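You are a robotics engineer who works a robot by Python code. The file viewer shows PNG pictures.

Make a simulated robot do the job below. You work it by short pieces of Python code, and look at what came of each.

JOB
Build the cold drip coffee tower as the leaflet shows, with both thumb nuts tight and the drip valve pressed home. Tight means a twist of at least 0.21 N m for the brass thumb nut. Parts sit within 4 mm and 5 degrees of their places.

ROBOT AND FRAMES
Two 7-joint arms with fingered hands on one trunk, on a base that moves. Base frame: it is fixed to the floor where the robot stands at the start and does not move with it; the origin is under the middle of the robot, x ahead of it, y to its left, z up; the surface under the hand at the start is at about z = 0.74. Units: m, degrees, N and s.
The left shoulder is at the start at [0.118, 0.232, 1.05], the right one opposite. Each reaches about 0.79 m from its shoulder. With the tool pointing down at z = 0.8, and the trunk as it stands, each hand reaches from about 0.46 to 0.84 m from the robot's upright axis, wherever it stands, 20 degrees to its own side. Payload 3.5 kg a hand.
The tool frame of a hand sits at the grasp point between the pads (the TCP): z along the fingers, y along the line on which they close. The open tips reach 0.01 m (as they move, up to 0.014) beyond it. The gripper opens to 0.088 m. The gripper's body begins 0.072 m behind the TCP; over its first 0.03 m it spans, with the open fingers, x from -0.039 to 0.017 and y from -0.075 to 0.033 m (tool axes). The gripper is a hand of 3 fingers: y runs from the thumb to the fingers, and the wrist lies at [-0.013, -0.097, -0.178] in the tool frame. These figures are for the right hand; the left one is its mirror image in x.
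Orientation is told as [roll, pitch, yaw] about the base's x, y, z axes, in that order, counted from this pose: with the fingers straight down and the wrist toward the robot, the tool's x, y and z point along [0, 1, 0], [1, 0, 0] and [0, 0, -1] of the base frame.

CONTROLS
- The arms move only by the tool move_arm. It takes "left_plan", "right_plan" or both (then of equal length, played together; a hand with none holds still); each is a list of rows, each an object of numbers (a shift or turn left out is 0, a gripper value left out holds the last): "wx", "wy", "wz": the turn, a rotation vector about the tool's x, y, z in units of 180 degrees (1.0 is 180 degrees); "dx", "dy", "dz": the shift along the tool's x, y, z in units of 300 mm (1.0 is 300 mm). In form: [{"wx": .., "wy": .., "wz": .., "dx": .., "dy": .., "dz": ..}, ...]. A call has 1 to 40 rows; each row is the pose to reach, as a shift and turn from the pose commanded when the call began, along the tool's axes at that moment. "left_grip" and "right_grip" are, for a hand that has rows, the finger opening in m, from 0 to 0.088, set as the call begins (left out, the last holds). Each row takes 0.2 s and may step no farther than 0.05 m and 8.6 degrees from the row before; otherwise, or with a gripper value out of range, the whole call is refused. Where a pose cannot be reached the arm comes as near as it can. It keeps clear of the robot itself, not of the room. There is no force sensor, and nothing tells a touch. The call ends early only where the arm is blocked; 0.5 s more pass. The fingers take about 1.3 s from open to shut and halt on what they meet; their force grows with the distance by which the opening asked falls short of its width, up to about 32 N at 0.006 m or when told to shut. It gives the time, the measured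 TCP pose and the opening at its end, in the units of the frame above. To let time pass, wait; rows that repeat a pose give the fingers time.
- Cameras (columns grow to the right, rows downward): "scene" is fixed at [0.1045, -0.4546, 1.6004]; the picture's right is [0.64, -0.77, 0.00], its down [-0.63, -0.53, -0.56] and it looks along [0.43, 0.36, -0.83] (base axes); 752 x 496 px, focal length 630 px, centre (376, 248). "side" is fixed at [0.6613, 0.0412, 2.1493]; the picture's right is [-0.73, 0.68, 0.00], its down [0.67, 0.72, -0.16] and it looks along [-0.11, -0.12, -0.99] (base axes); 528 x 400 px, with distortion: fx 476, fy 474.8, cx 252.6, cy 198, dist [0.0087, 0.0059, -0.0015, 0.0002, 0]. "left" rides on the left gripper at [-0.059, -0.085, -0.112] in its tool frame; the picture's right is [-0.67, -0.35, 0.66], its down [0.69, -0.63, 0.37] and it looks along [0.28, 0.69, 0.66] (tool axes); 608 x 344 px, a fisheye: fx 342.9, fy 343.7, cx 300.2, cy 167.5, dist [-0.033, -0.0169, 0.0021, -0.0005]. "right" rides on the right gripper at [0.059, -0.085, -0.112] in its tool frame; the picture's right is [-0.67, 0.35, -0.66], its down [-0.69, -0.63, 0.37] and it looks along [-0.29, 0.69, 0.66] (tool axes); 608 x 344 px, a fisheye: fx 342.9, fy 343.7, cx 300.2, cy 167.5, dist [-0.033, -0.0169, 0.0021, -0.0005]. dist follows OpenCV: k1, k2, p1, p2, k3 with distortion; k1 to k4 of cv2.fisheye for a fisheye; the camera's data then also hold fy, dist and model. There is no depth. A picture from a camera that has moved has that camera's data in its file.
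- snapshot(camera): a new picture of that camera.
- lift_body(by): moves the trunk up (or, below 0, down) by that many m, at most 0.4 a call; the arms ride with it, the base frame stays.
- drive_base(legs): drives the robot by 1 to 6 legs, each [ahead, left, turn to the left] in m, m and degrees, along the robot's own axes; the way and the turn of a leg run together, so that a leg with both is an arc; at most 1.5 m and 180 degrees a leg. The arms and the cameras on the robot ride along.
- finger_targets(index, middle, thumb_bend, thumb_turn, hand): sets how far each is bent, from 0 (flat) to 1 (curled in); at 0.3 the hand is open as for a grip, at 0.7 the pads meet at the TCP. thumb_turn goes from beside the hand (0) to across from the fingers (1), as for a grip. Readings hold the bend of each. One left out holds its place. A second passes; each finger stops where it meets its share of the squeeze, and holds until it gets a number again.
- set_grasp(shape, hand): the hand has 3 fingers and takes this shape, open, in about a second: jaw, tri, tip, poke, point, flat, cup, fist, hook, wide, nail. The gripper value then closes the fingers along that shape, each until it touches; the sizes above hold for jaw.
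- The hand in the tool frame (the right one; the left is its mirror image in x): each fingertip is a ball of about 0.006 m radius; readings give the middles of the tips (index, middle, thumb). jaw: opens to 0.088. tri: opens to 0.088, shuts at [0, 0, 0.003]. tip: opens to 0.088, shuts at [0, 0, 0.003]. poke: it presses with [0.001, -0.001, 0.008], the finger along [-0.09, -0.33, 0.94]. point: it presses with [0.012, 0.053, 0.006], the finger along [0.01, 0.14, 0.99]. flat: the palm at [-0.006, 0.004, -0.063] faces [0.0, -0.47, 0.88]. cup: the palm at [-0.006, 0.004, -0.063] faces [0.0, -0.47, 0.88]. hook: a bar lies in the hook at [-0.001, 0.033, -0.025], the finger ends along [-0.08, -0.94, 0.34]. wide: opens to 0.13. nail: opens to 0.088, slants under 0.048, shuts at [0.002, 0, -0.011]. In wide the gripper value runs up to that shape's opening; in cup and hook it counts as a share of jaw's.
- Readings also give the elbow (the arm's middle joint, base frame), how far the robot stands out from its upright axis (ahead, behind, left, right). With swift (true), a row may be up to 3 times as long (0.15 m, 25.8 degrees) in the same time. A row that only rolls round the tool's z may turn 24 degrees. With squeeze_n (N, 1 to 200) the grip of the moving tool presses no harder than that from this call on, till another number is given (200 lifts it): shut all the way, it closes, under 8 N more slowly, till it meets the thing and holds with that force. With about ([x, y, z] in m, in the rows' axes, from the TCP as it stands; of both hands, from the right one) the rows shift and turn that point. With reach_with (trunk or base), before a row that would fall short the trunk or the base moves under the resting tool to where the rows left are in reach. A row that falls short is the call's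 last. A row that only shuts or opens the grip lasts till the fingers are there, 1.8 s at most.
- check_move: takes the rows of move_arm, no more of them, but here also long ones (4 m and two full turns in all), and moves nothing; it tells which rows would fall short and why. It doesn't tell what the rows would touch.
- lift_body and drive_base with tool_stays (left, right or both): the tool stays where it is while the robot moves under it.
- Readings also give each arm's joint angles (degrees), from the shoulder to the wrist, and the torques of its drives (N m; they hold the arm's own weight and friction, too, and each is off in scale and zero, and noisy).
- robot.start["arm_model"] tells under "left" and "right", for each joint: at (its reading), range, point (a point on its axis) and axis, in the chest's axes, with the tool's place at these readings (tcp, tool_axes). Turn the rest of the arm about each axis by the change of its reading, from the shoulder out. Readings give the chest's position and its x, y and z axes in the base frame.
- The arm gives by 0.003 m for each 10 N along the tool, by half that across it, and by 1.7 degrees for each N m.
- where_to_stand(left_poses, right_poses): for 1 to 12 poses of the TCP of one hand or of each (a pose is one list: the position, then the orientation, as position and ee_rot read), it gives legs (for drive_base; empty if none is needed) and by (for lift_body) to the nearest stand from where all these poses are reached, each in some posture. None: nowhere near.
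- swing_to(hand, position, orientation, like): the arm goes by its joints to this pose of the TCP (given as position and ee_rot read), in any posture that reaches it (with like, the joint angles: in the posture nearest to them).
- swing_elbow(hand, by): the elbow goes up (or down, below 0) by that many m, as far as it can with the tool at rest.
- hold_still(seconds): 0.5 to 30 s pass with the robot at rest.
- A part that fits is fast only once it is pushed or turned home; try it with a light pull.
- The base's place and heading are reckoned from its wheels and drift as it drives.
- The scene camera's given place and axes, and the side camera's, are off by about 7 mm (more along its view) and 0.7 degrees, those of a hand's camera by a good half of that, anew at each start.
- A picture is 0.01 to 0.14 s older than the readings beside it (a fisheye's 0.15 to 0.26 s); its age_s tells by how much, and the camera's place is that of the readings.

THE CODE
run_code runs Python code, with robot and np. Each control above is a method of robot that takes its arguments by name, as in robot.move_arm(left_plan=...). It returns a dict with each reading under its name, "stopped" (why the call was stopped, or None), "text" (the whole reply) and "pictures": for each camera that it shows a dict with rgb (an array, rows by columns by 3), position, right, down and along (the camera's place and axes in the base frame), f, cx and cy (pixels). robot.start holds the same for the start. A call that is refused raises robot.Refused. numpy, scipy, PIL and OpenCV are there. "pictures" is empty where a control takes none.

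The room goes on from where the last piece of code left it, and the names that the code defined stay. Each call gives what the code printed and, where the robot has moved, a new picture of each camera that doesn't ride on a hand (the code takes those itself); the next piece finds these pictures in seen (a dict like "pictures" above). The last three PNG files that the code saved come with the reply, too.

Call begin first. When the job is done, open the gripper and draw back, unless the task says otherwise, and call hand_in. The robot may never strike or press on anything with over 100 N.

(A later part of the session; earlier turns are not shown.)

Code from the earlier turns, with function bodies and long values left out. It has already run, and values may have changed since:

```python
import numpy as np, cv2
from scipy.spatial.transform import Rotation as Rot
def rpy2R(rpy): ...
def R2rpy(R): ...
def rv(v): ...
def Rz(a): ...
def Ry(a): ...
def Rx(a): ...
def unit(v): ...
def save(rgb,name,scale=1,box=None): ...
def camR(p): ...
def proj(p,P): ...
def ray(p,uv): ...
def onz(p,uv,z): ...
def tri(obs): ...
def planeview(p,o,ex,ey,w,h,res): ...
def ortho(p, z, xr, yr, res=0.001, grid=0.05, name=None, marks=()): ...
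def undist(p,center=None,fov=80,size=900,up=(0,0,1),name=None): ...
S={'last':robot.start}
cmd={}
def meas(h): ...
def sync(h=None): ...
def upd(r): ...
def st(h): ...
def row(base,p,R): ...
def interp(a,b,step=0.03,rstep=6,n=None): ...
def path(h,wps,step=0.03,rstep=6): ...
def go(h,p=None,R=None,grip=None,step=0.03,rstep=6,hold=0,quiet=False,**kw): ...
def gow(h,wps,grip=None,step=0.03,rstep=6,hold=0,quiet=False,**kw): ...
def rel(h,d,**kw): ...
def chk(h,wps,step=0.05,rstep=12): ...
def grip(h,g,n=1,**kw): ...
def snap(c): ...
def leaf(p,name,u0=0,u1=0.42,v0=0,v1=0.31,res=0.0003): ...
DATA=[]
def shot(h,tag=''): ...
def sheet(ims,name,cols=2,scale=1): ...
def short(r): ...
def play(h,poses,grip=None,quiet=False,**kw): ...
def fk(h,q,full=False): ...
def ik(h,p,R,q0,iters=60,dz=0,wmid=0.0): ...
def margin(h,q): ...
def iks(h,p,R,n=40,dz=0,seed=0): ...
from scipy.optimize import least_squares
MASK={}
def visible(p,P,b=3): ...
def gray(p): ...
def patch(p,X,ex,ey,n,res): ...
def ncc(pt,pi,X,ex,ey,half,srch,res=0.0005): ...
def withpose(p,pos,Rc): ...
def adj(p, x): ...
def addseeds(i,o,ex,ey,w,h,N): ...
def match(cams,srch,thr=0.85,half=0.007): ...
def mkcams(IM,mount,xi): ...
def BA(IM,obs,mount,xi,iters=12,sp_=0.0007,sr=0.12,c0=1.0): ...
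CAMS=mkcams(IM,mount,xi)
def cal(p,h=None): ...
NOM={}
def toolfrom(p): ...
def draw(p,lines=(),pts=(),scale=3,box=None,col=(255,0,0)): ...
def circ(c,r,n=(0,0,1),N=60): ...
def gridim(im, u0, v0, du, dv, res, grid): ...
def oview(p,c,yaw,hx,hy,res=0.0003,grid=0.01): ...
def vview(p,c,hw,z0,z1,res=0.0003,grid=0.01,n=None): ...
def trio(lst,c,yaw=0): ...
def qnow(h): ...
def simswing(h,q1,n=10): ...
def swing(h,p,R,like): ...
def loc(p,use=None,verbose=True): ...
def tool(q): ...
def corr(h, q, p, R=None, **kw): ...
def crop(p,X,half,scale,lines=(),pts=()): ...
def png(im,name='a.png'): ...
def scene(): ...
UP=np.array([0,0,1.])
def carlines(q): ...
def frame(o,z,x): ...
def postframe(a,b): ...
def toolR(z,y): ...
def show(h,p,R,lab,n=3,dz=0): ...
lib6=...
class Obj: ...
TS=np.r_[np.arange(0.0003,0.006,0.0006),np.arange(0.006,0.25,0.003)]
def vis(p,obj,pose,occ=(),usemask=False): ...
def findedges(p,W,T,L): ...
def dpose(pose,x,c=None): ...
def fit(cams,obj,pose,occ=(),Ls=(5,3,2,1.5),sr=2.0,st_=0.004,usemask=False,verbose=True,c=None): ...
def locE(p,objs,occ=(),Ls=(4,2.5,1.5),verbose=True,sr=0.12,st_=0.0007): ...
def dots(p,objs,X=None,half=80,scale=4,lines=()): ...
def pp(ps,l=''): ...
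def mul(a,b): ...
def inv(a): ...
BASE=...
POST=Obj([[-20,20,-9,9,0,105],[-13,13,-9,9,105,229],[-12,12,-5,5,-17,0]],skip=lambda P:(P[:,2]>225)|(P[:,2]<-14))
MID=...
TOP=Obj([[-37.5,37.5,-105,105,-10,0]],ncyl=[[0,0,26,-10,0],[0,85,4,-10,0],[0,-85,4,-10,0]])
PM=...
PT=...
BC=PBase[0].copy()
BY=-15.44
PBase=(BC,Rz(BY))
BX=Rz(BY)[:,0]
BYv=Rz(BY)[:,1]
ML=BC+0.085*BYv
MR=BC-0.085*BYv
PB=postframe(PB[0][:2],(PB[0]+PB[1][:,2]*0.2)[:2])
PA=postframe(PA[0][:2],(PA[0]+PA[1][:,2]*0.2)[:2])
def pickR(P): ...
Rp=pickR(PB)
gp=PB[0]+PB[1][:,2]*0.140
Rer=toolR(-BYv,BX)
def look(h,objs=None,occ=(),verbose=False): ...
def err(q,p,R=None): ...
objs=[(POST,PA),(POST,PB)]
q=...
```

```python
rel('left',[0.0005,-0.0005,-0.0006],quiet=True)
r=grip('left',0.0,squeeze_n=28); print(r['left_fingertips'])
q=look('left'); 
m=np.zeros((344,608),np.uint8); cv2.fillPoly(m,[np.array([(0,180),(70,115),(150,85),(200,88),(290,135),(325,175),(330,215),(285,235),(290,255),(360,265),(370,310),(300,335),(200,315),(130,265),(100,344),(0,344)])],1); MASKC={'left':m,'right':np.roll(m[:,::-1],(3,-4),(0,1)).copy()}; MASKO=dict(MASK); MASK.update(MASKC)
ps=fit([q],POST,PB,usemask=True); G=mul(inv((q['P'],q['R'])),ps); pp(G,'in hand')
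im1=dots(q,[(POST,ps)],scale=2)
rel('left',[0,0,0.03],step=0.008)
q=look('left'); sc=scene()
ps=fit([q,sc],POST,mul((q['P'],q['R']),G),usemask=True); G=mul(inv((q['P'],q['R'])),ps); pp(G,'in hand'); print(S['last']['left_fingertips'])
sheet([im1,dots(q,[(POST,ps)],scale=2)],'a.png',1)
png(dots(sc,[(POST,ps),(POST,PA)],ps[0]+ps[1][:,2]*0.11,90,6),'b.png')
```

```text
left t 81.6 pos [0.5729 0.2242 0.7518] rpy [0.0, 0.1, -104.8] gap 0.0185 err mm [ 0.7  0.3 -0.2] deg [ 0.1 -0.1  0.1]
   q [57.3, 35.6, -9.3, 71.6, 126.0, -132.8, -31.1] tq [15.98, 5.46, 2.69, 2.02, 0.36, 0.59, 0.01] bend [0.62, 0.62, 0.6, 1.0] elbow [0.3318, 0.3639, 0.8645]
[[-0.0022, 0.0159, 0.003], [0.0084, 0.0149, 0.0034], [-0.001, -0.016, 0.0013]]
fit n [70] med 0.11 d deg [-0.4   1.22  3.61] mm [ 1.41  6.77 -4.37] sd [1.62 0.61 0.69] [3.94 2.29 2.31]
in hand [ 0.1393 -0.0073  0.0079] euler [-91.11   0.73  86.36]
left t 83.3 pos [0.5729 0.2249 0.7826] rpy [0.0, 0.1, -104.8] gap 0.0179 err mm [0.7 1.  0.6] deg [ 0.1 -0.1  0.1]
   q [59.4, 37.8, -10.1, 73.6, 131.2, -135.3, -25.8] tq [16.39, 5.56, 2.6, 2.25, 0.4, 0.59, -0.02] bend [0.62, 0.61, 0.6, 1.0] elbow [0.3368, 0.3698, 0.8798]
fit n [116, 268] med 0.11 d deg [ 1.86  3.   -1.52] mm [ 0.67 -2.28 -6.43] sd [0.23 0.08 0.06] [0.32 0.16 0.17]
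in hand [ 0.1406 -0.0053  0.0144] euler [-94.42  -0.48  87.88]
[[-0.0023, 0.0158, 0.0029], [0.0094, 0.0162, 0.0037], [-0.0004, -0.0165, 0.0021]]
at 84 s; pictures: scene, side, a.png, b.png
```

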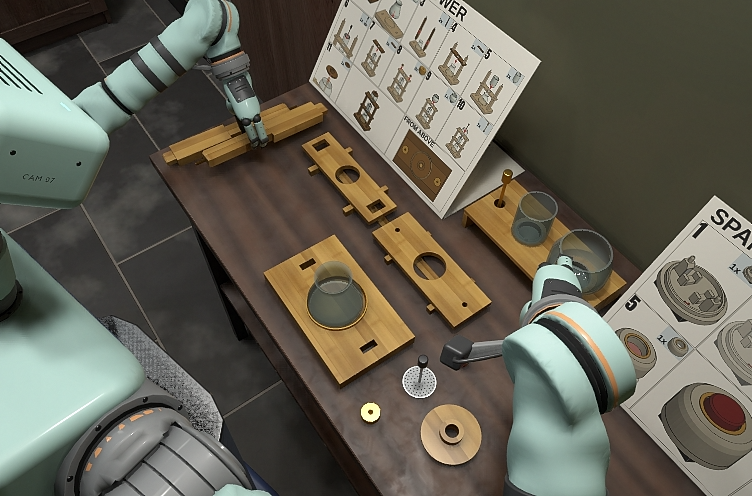

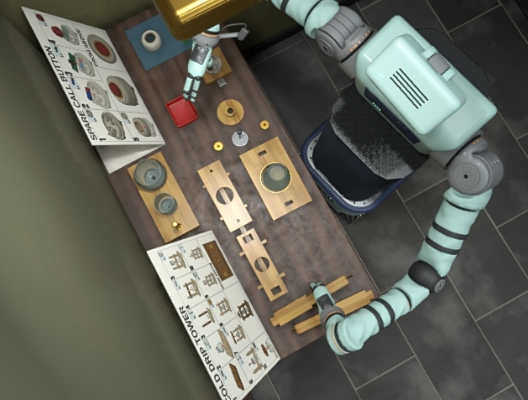

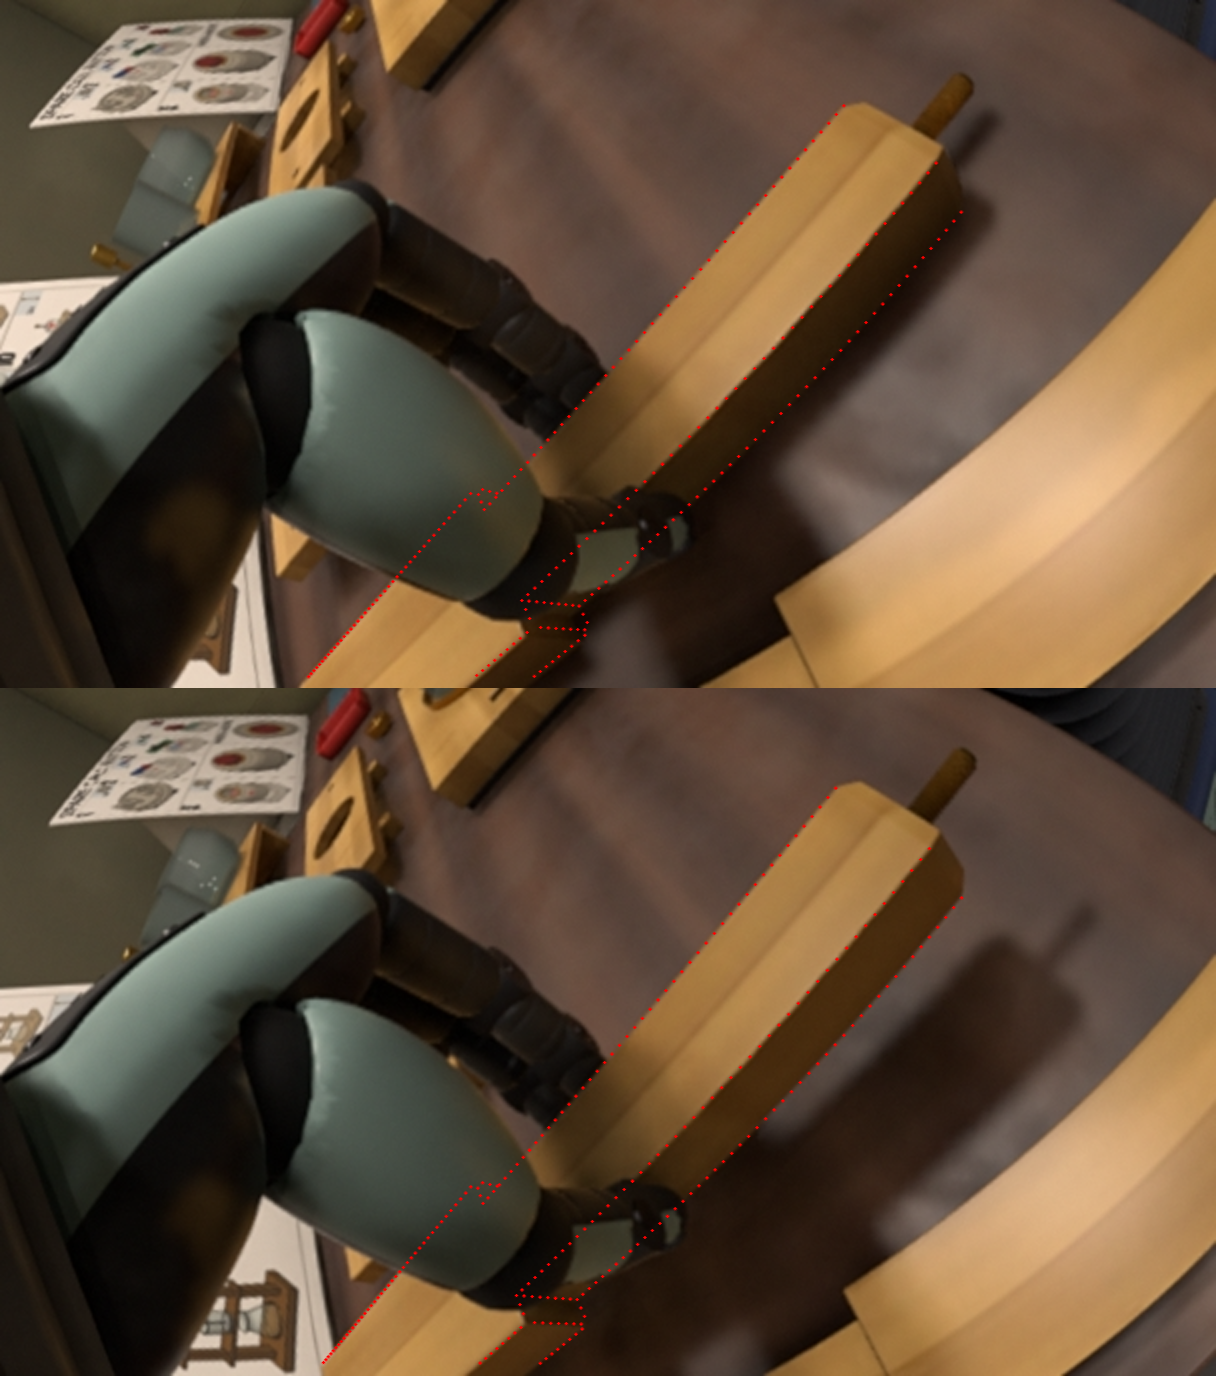

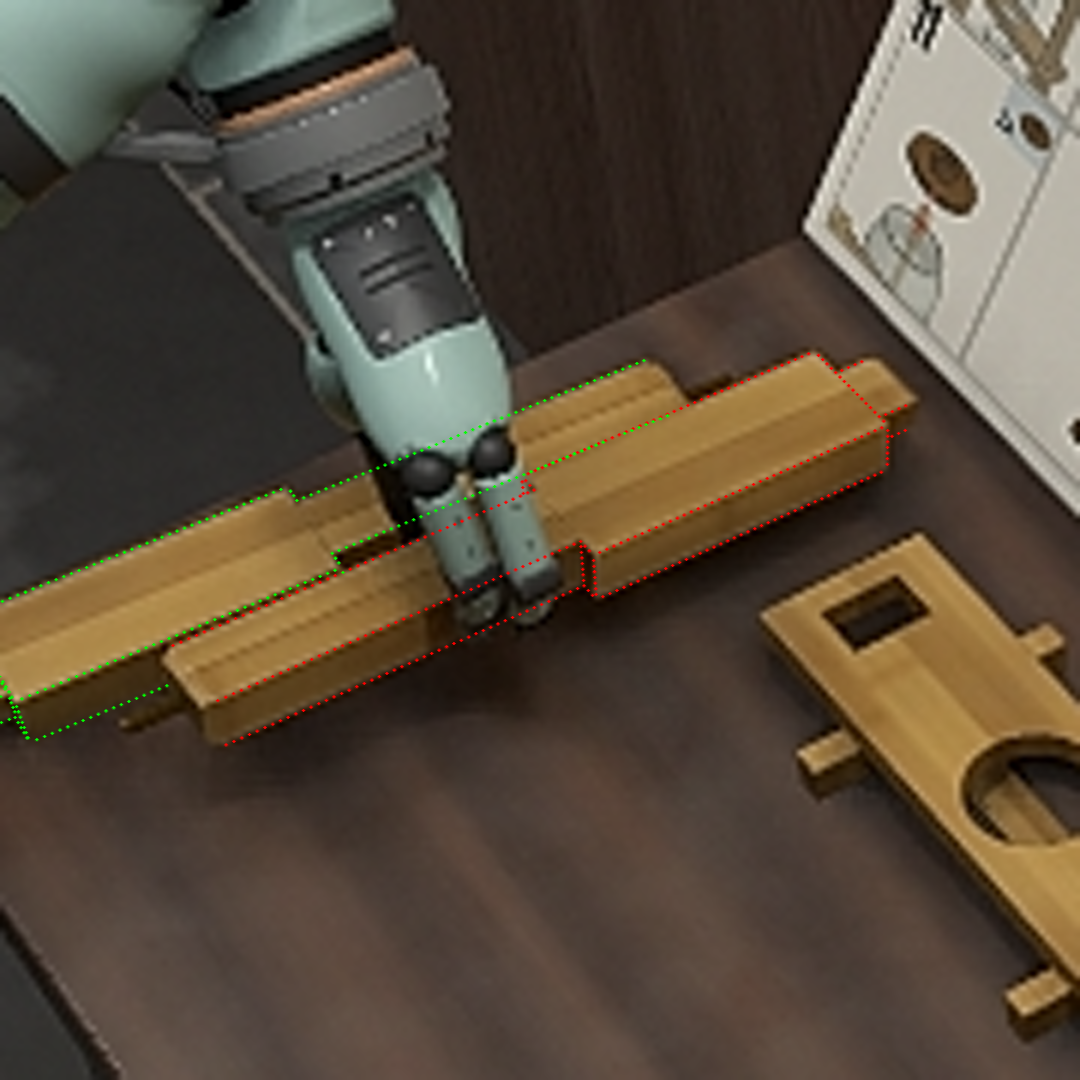

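```python
r=gow('left',[(gp+[0,0,0.16],Rp),([0.55,0.16,0.98],rpy2R([0,0,BY])),([0.5,0.06,1.04],Rer)],step=0.025,rstep=5)
q=look('left'); sc=scene()
ps=fit([q,sc],POST,mul((q['P'],q['R']),G),usemask=True); G=mul(inv((q['P'],q['R'])),ps); pp(G,'in hand'); pp(ps); print(S['last']['left_fingertips'])
png(dots(q,[(POST,ps)],scale=2))
png(dots(sc,[(POST,ps),(POST,PA)],ps[0]+ps[1][:,2]*0.11,100,5),'b.png')
for rp,tp in [([10,-10,60],[0.47,-0.34,0.90]),([10,-10,45],[0.47,-0.36,0.90]),([15,-15,30],[0.47,-0.35,0.90]),([20,-10,10],[0.45,-0.36,0.90])]:
    R=rpy2R(rp); pm,Rm=NOM['right']; c=withpose(DATA[9],np.array(tp)+R@pm,(R@Rm).T); qq,e=ik('right',tp,R,qnow('right'))
    print(rp,c['position'].round(3),proj(c,[MR,MR+UP*0.1,MR+UP*0.23,ML]).round().tolist(),qq.round(),round(e,4))
```

```text
left t 92.9 pos [0.4995 0.0606 1.0418] rpy [-90.0, 0.1, -15.5] gap 0.0173 err mm [-0.5  0.6  1.8] deg [ 0.   0.1 -0.1]
   q [46.1, 31.4, 0.8, 120.4, 104.0, -67.0, 86.8] tq [12.25, 3.65, 1.96, 1.25, 0.21, 1.02, -0.05] bend [0.62, 0.61, 0.6, 1.0] elbow [0.2871, 0.3641, 0.8192]
fit n [49, 282] med 0.12 d deg [ 1.01 -1.4  -0.02] mm [ 2.85  4.04 -0.53] sd [0.09 0.08 0.53] [0.19 0.22 0.43]
in hand [ 0.1411 -0.0036  0.0097] euler [-93.07  -0.45  88.95]
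 [0.4944 0.0524 0.9002] euler [ -3.11   1.14 -16.03]
[[-0.0024, 0.0151, 0.0036], [0.0096, 0.016, 0.0028], [0.0006, -0.0174, 0.0017]]
[10, -10, 60] [ 0.384 -0.411  1.003] [[132.0, 138.0], [170.0, 52.0], [267.0, -101.0], [188.0, 58.0]] [  27.   72.   12.  102.  143. -101.   -4.] 0.0
[10, -10, 45] [ 0.368 -0.407  1.003] [[91.0, 126.0], [120.0, 34.0], [208.0, -129.0], [130.0, 35.0]] [ 19.  69.  22. 107. 132. -95.   6.] 0.0
[15, -15, 30] [ 0.357 -0.382  0.997] [[51.0, 178.0], [64.0, 75.0], [139.0, -119.0], [65.0, 68.0]] [ 13.  62.  28. 115. 121. -87.  18.] 0.0001
[20, -10, 10] [ 0.343 -0.361  1.008] [[38.0, 207.0], [25.0, 110.0], [56.0, -103.0], [12.0, 91.0]] [  6.  61.  35. 124. 110. -87.  42.] 0.0
at 93 s; pictures: scene, side, a.png, b.png
```

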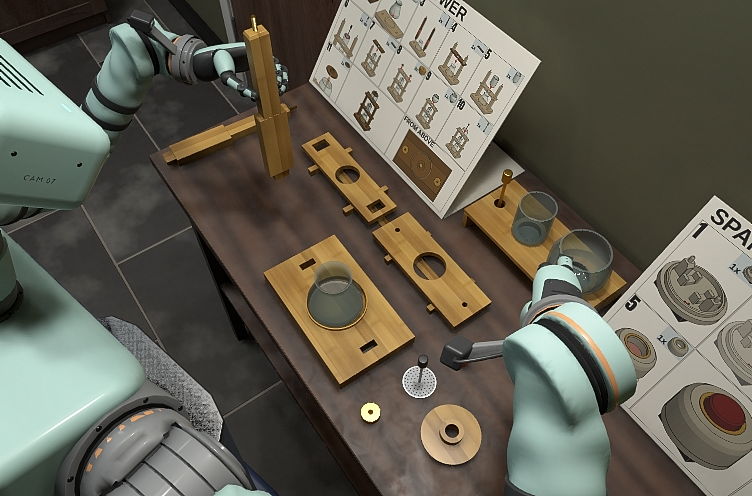

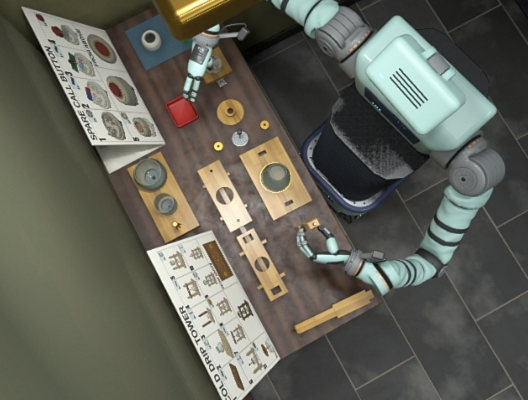

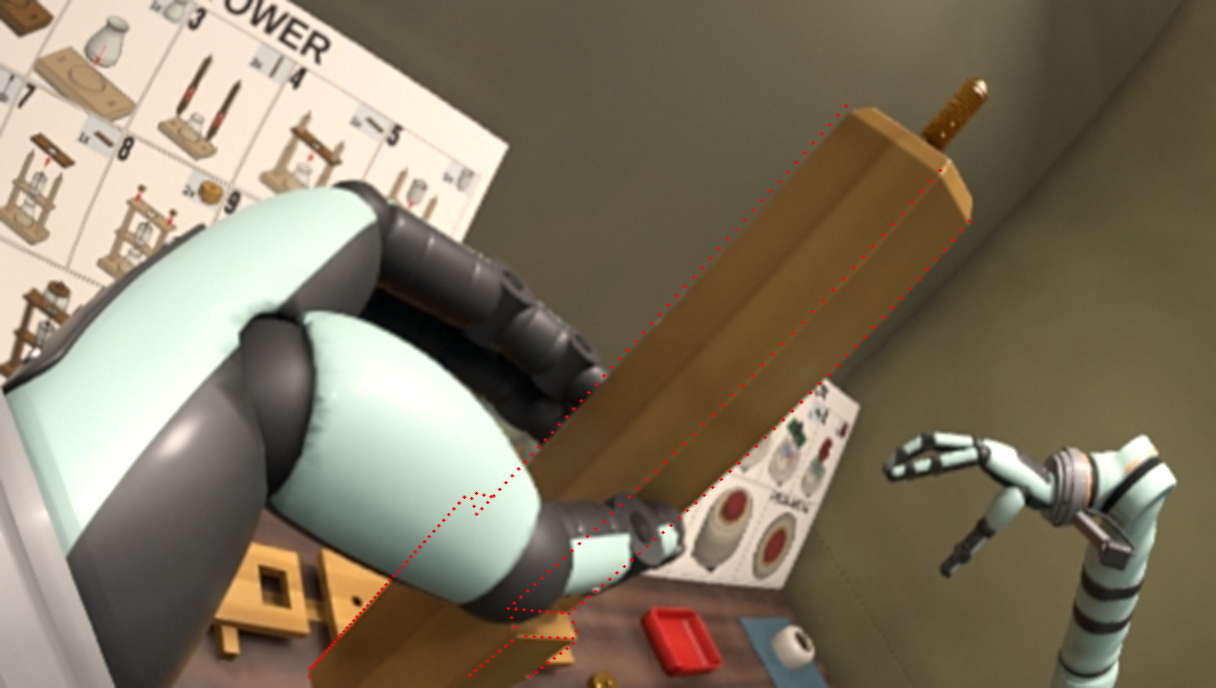

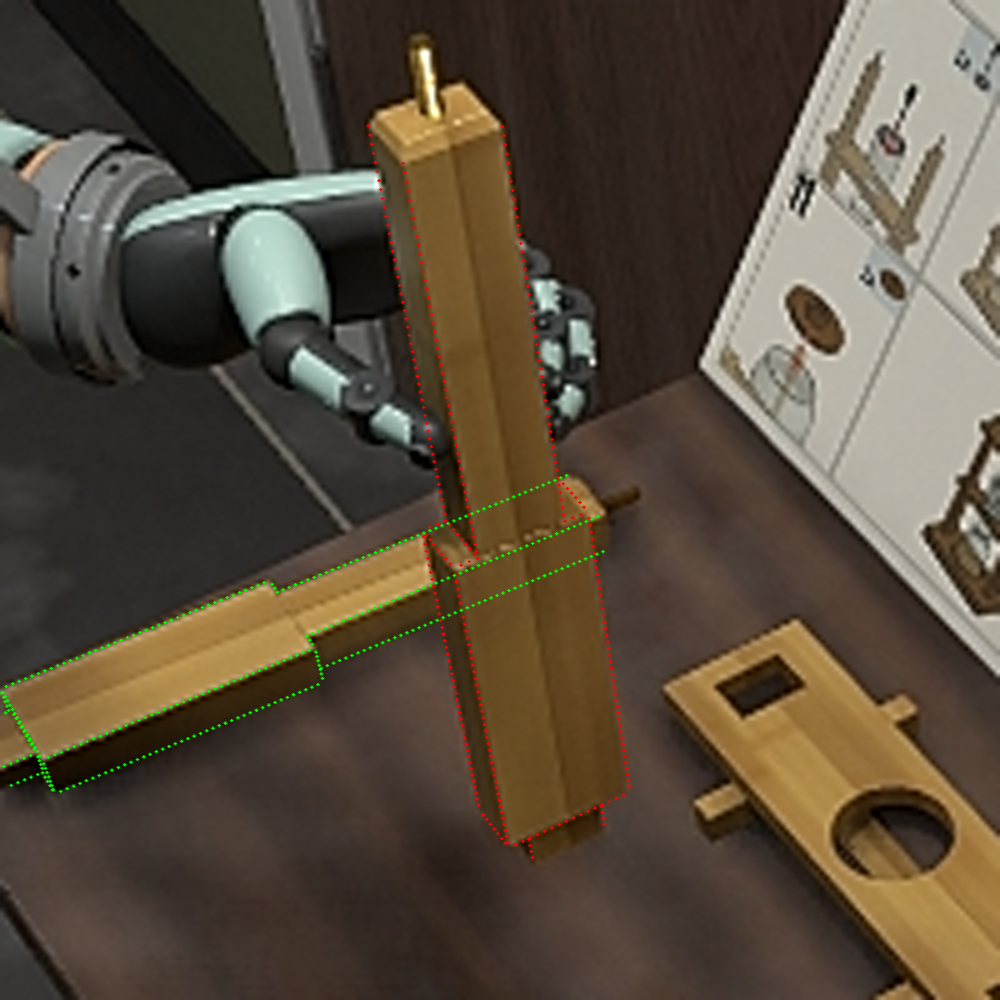

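```python
def predict(h,tp,R,pts):
    pm,Rm=NOM[h]; c=withpose(DATA[9],np.array(tp)+R@pm,(R@Rm).T); qq,e=ik(h,tp,R,qnow(h)); f=fk(h,qq,True)
    print(R2rpy(R).round(),'cam',c['position'].round(3),proj(c,pts).round().tolist(),qq.round(),round(e,4),'elbow',f[2][3].round(2),'wrist',f[2][5].round(2))
Ro=rpy2R([22,-15,62]); po=[0.49,-0.35,0.90]
predict('right',po,Ro,[MR,MR+UP*0.1,MR+UP*0.23,ML])
go('right',po,Ro)
def toolfor(target,G): return mul(target,inv(G))
T=toolfor((MR+UP*0.13,Rz(BY)),G); go('left',*T,step=0.025)
T=toolfor((MR+UP*0.042,Rz(BY)),G); go('left',*T,step=0.015)
def see(h,o,obj,G,statics,c=None,sr=2,st_=0.004,verbose=True,Ls=(5,3,2,1.5)):
    q=look(h); ps=mul((q['P'],q['R']),G)
    w=look(o,statics,[(obj,ps)],verbose=verbose); sc=scene()
    ps=fit([q,w,sc],obj,ps,statics,usemask=True,sr=sr,st_=st_,verbose=verbose,c=q['P'],Ls=Ls)
    return q,w,sc,ps
MASK['right']=MASKO['right']
q,w,sc,ps=see('left','right',POST,G,[(BASE,PBase)]); G=mul(inv((q['P'],q['R'])),ps); pp(G,'G'); pp(mul(inv((MR,Rz(BY))),ps),'rel')
png(dots(w,[(POST,ps),(BASE,PBase)],scale=2.4))
png(dots(sc,[(POST,ps),(BASE,PBase)],MR+UP*0.1,110,5),'b.png')
```

```text
[ 22. -15.  62.] cam [ 0.424 -0.445  0.999] [[134.0, 173.0], [154.0, 83.0], [210.0, -70.0], [188.0, 103.0]] [  38.   72.   -0.   85.  159. -109.   -7.] 0.0 elbow [ 0.22 -0.51  0.95] wrist [ 0.5  -0.51  1.03]
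right t 96.4 pos [ 0.4894 -0.3491  0.8994] rpy [22.0, -15.1, 61.7] gap 0.0874 err mm [-0.6  0.9 -0.6] deg [ 0.1 -0.  -0.3]
   q [37.1, 68.8, 4.3, 86.5, 157.9, -112.4, -2.6] tq [9.21, 9.54, 4.81, 2.44, 0.61, 0.27, 0.03] bend [0.3, 0.3, 0.3, 0.97] elbow [0.2173, -0.5067, 0.9359]
left t 99.0 pos [ 0.4101 -0.1869  1.0406] rpy [-87.1, -1.0, -15.2] gap 0.0176 err mm [-1.   1.4  1.7] deg [-0.1  0.1 -0.2]
   q [63.0, 9.7, -37.2, 122.5, 44.8, -62.4, 123.9] tq [13.29, -1.48, 2.64, 1.43, -0.36, 0.92, -0.04] bend [0.62, 0.62, 0.6, 1.0] elbow [0.3414, 0.2195, 0.8365]
left t 100.7 pos [ 0.4113 -0.1856  0.9536] rpy [-87.1, -1.0, -15.2] gap 0.0176 err mm [0.2 2.7 2.7] deg [-0.1  0.1 -0.2]
   q [53.6, 14.5, -45.7, 119.5, 34.4, -45.6, 117.7] tq [12.36, -1.37, 2.95, 2.43, -0.16, 0.87, 0.08] bend [0.62, 0.62, 0.6, 1.0] elbow [0.3077, 0.2513, 0.8037]
locE n 230 med 0.09 [0.03 0.01 0.03] [ 0.1 -0.6  0.5]
fit n [73, 147, 236] med 0.26 d deg [ 0.13 -0.27 -1.52] mm [-0.7   0.02 -0.56] sd [0.08 0.05 0.31] [0.06 0.11 0.33]
G [ 0.1417 -0.0038  0.0094] euler [-92.88  -1.96  89.24]
rel [-0.0006  0.0027  0.0442] euler [ 0.03 -0.06 -1.7 ]
at 102 s; pictures: scene, side, a.png, b.png
```

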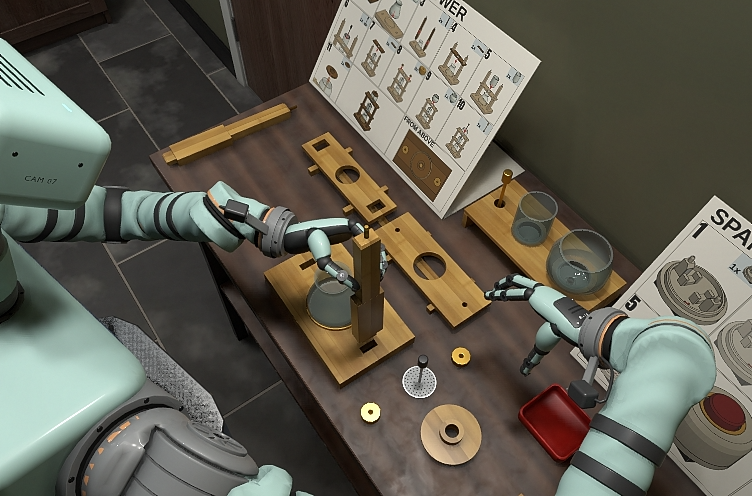

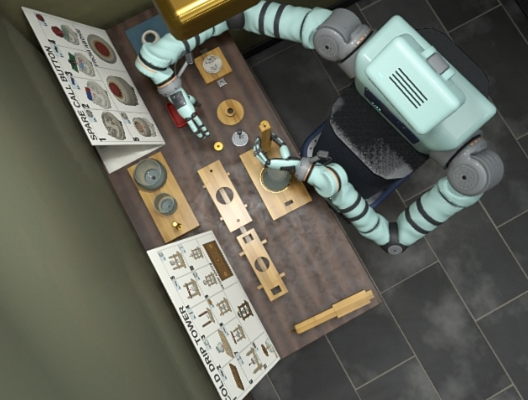

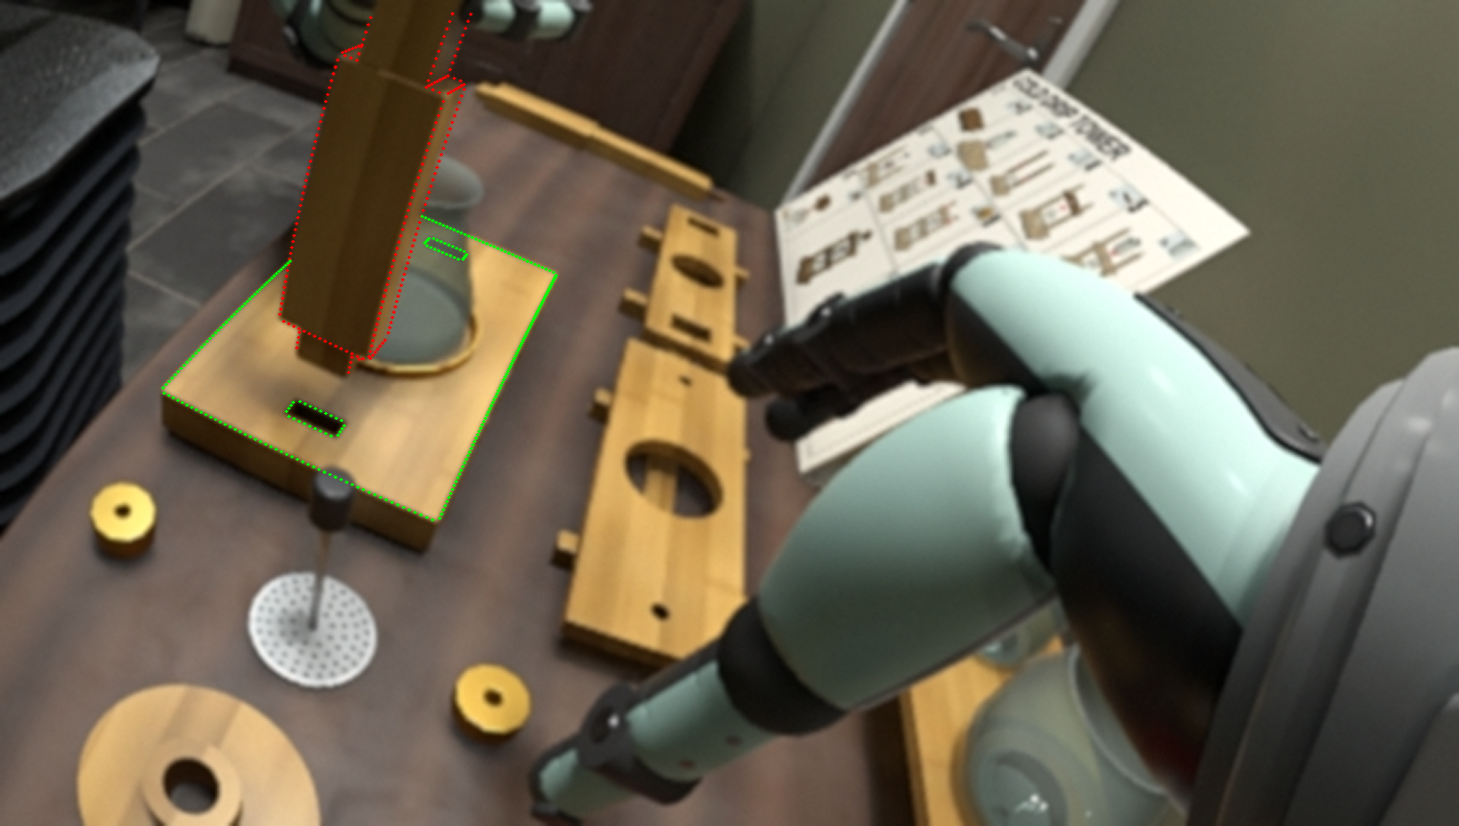

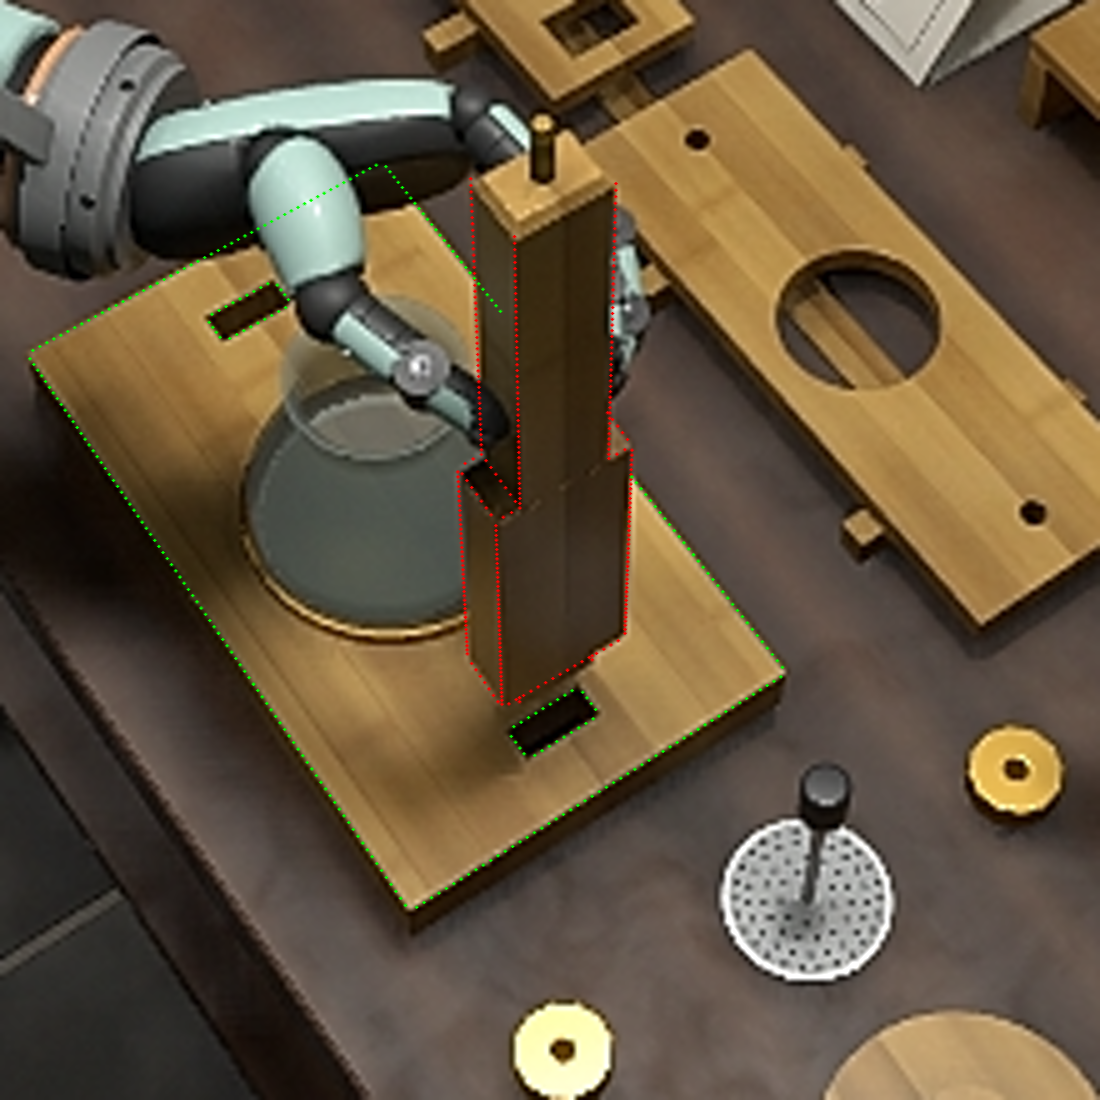

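```python
def objcorr(h,ps,target,gain=1.0,**kw):
    D=mul(target,inv(ps)); n=mul(D,cmd[h]); return go(h,n[0],n[1],**kw)
def relp(ps,tg,l='rel'):
    r=mul(inv(tg),ps); print(l,'mm',(r[0]*1000).round(1),'deg',np.degrees(Rot.from_matrix(r[1]).as_rotvec()).round(2)); return r
tg=(MR,Rz(BY))
for dz in (0.026,0.021):
    objcorr('left',ps,(MR+UP*dz,Rz(BY)),step=0.006,quiet=True)
    q,w,sc,ps=see('left','right',POST,G,[(BASE,PBase)],Ls=(3,2,1.5)); G=mul(inv((q['P'],q['R'])),ps); relp(ps,tg)
st('left')
sheet([dots(w,[(POST,ps),(BASE,PBase)],MR+UP*0.015,40,9),crop(w,MR+UP*0.015,40,9),dots(sc,[(POST,ps),(BASE,PBase)],MR+UP*0.015,30,12),crop(sc,MR+UP*0.015,30,12)],'a.png')
```

```text
locE n 230 med 0.10 [0.03 0.01 0.03] [ 0.1 -0.6  0.4]
fit n [7, 51, 160] med 0.54 d deg [-0.06 -0.55 -0.03] mm [1.14 0.31 0.58] sd [0.18 0.13 0.84] [0.2  0.26 0.5 ]
rel mm [ 2.4  1.3 27.3] deg [ 0.21 -0.42 -0.13]
locE n 224 med 0.11 [0.03 0.01 0.02] [ 0.1 -0.5  0.4]
fit n [9, 146, 246] med 0.22 d deg [1.49 0.22 0.89] mm [-1.88 -0.42 -2.5 ] sd [0.14 0.12 0.43] [0.2  0.21 0.46]
rel mm [-0.5  4.  17.5] deg [1.63 0.2  1.19]
left t 105.7 pos [ 0.4114 -0.1883  0.9293] rpy [-87.0, -0.7, -13.2] gap 0.0163 err mm [1.8 3.  2.9] deg [ 0.1 -0.1  0. ]
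   q [49.2, 12.9, -46.9, 118.3, 29.6, -43.7, 116.1] tq [11.09, -1.42, 2.28, 2.41, -0.28, 0.92, -0.02] bend [0.62, 0.62, 0.6, 1.0] elbow [0.2886, 0.2496, 0.7859]
at 106 s; pictures: scene, side, a.png
```

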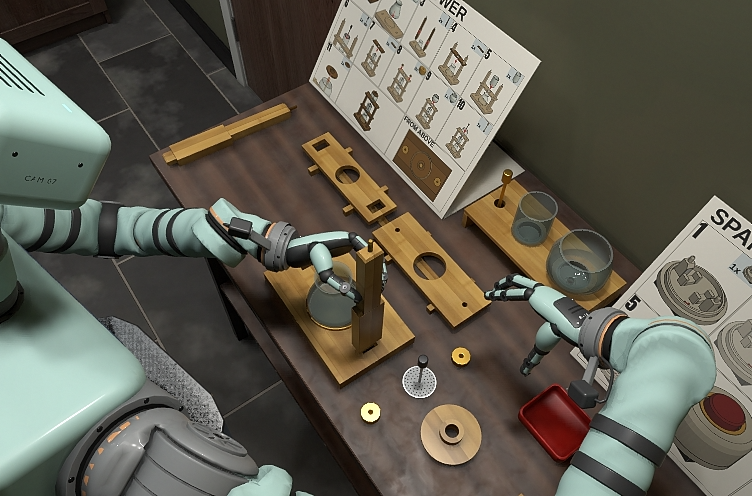

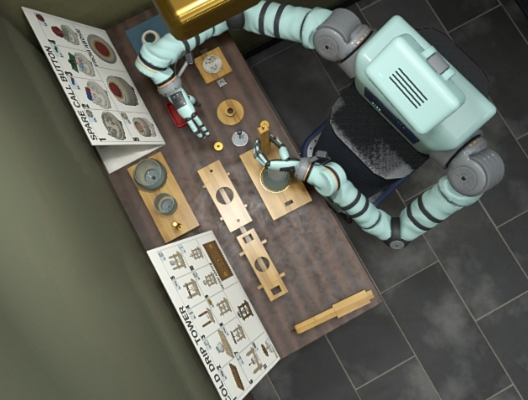

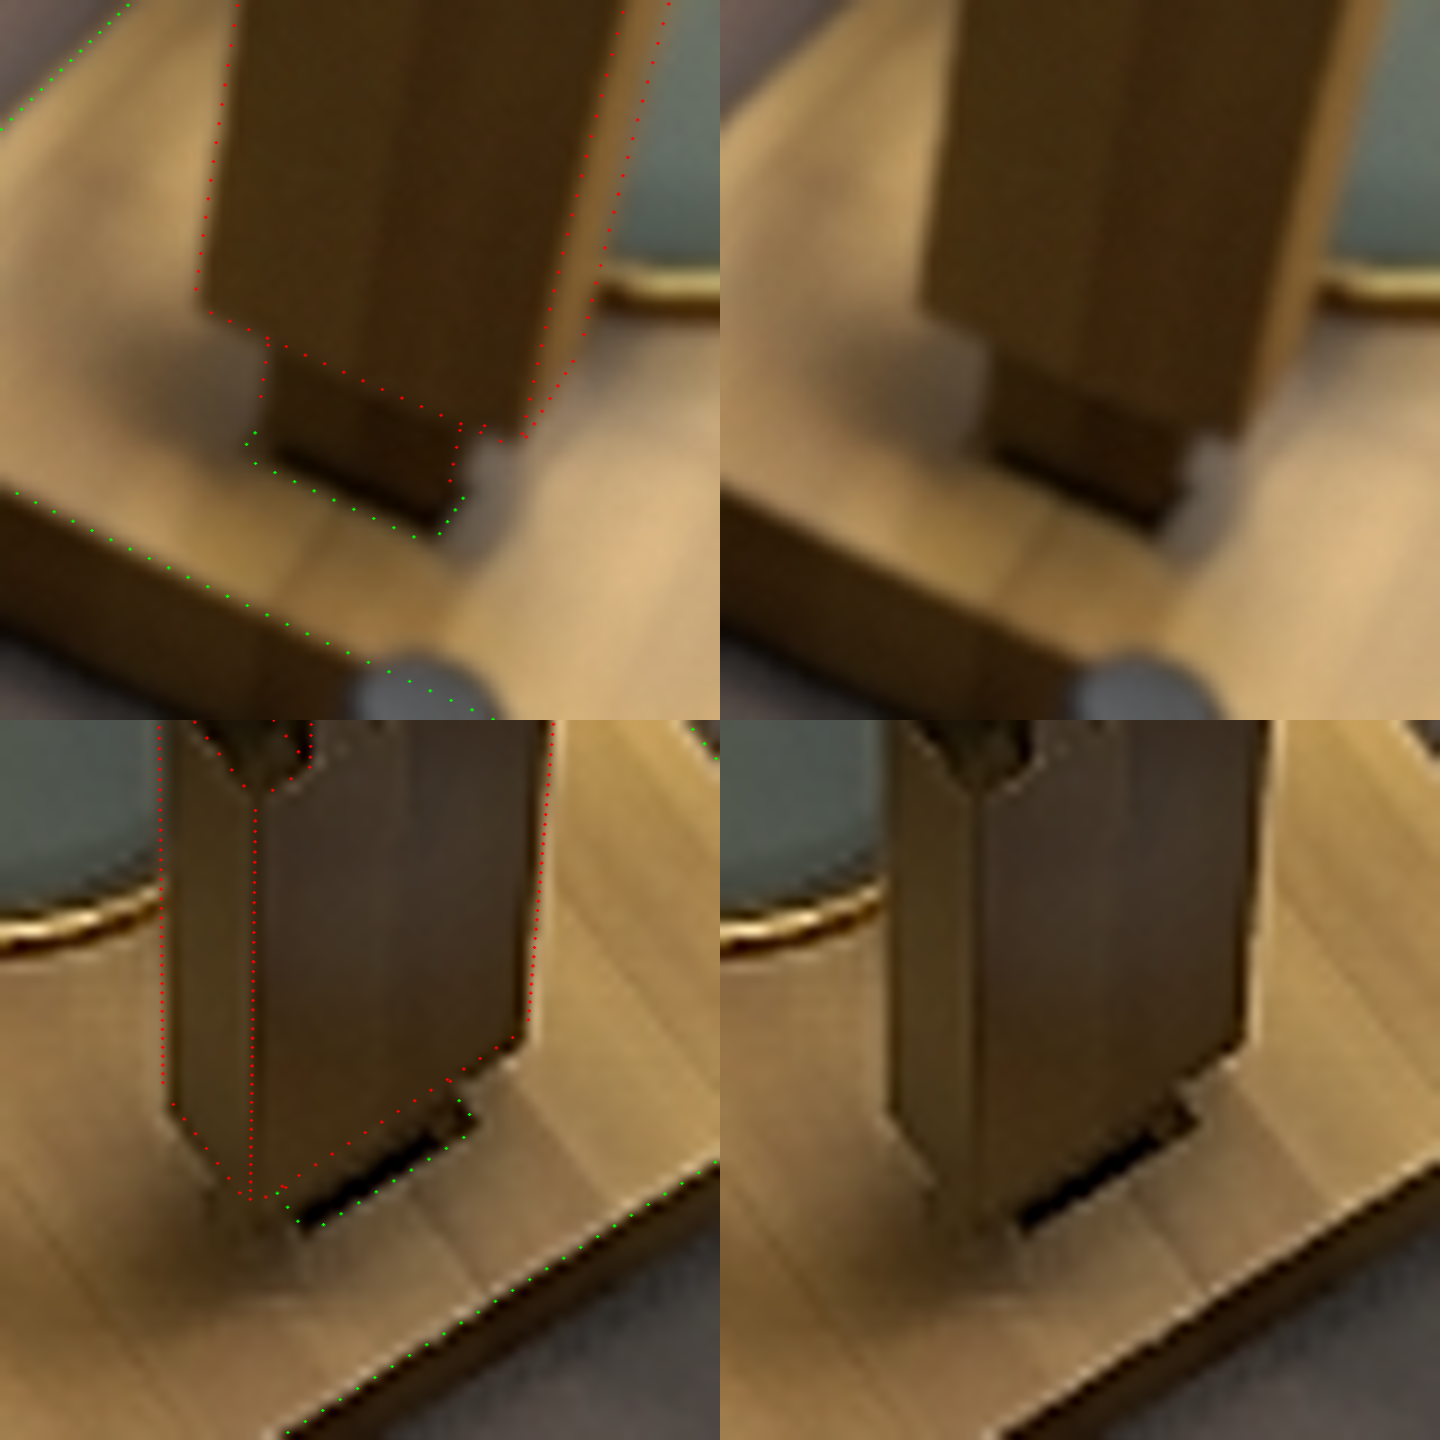

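```python
print(S['last']['left_fingertips'])
ds=[d for d in DATA if d['hand']=='left'][-4:]
for d in ds: print(d['tips'].tolist())
sheet([d['rgb'] for d in ds],'a.png',2,1.2)
png(dots(q,[(POST,ps)],scale=2),'b.png')
png(crop(sc,q['P'],50,10),'c.png')
```

```text
[[-0.0047, 0.0152, 0.003], [0.0112, 0.0148, 0.0029], [0.0001, -0.018, 0.0025]]
[[-0.0024, 0.0151, 0.0036], [0.0096, 0.016, 0.0028], [0.0006, -0.0174, 0.0017]]
[[-0.0024, 0.0151, 0.0036], [0.0098, 0.0152, 0.0037], [0.0006, -0.0174, 0.0017]]
[[-0.0085, 0.0146, 0.0025], [0.0122, 0.0155, 0.003], [0.0017, -0.0175, 0.0017]]
[[-0.0047, 0.0152, 0.003], [0.0099, 0.0155, 0.0037], [0.0023, -0.0165, 0.0013]]
at 106 s; pictures: a.png, b.png, c.png
```

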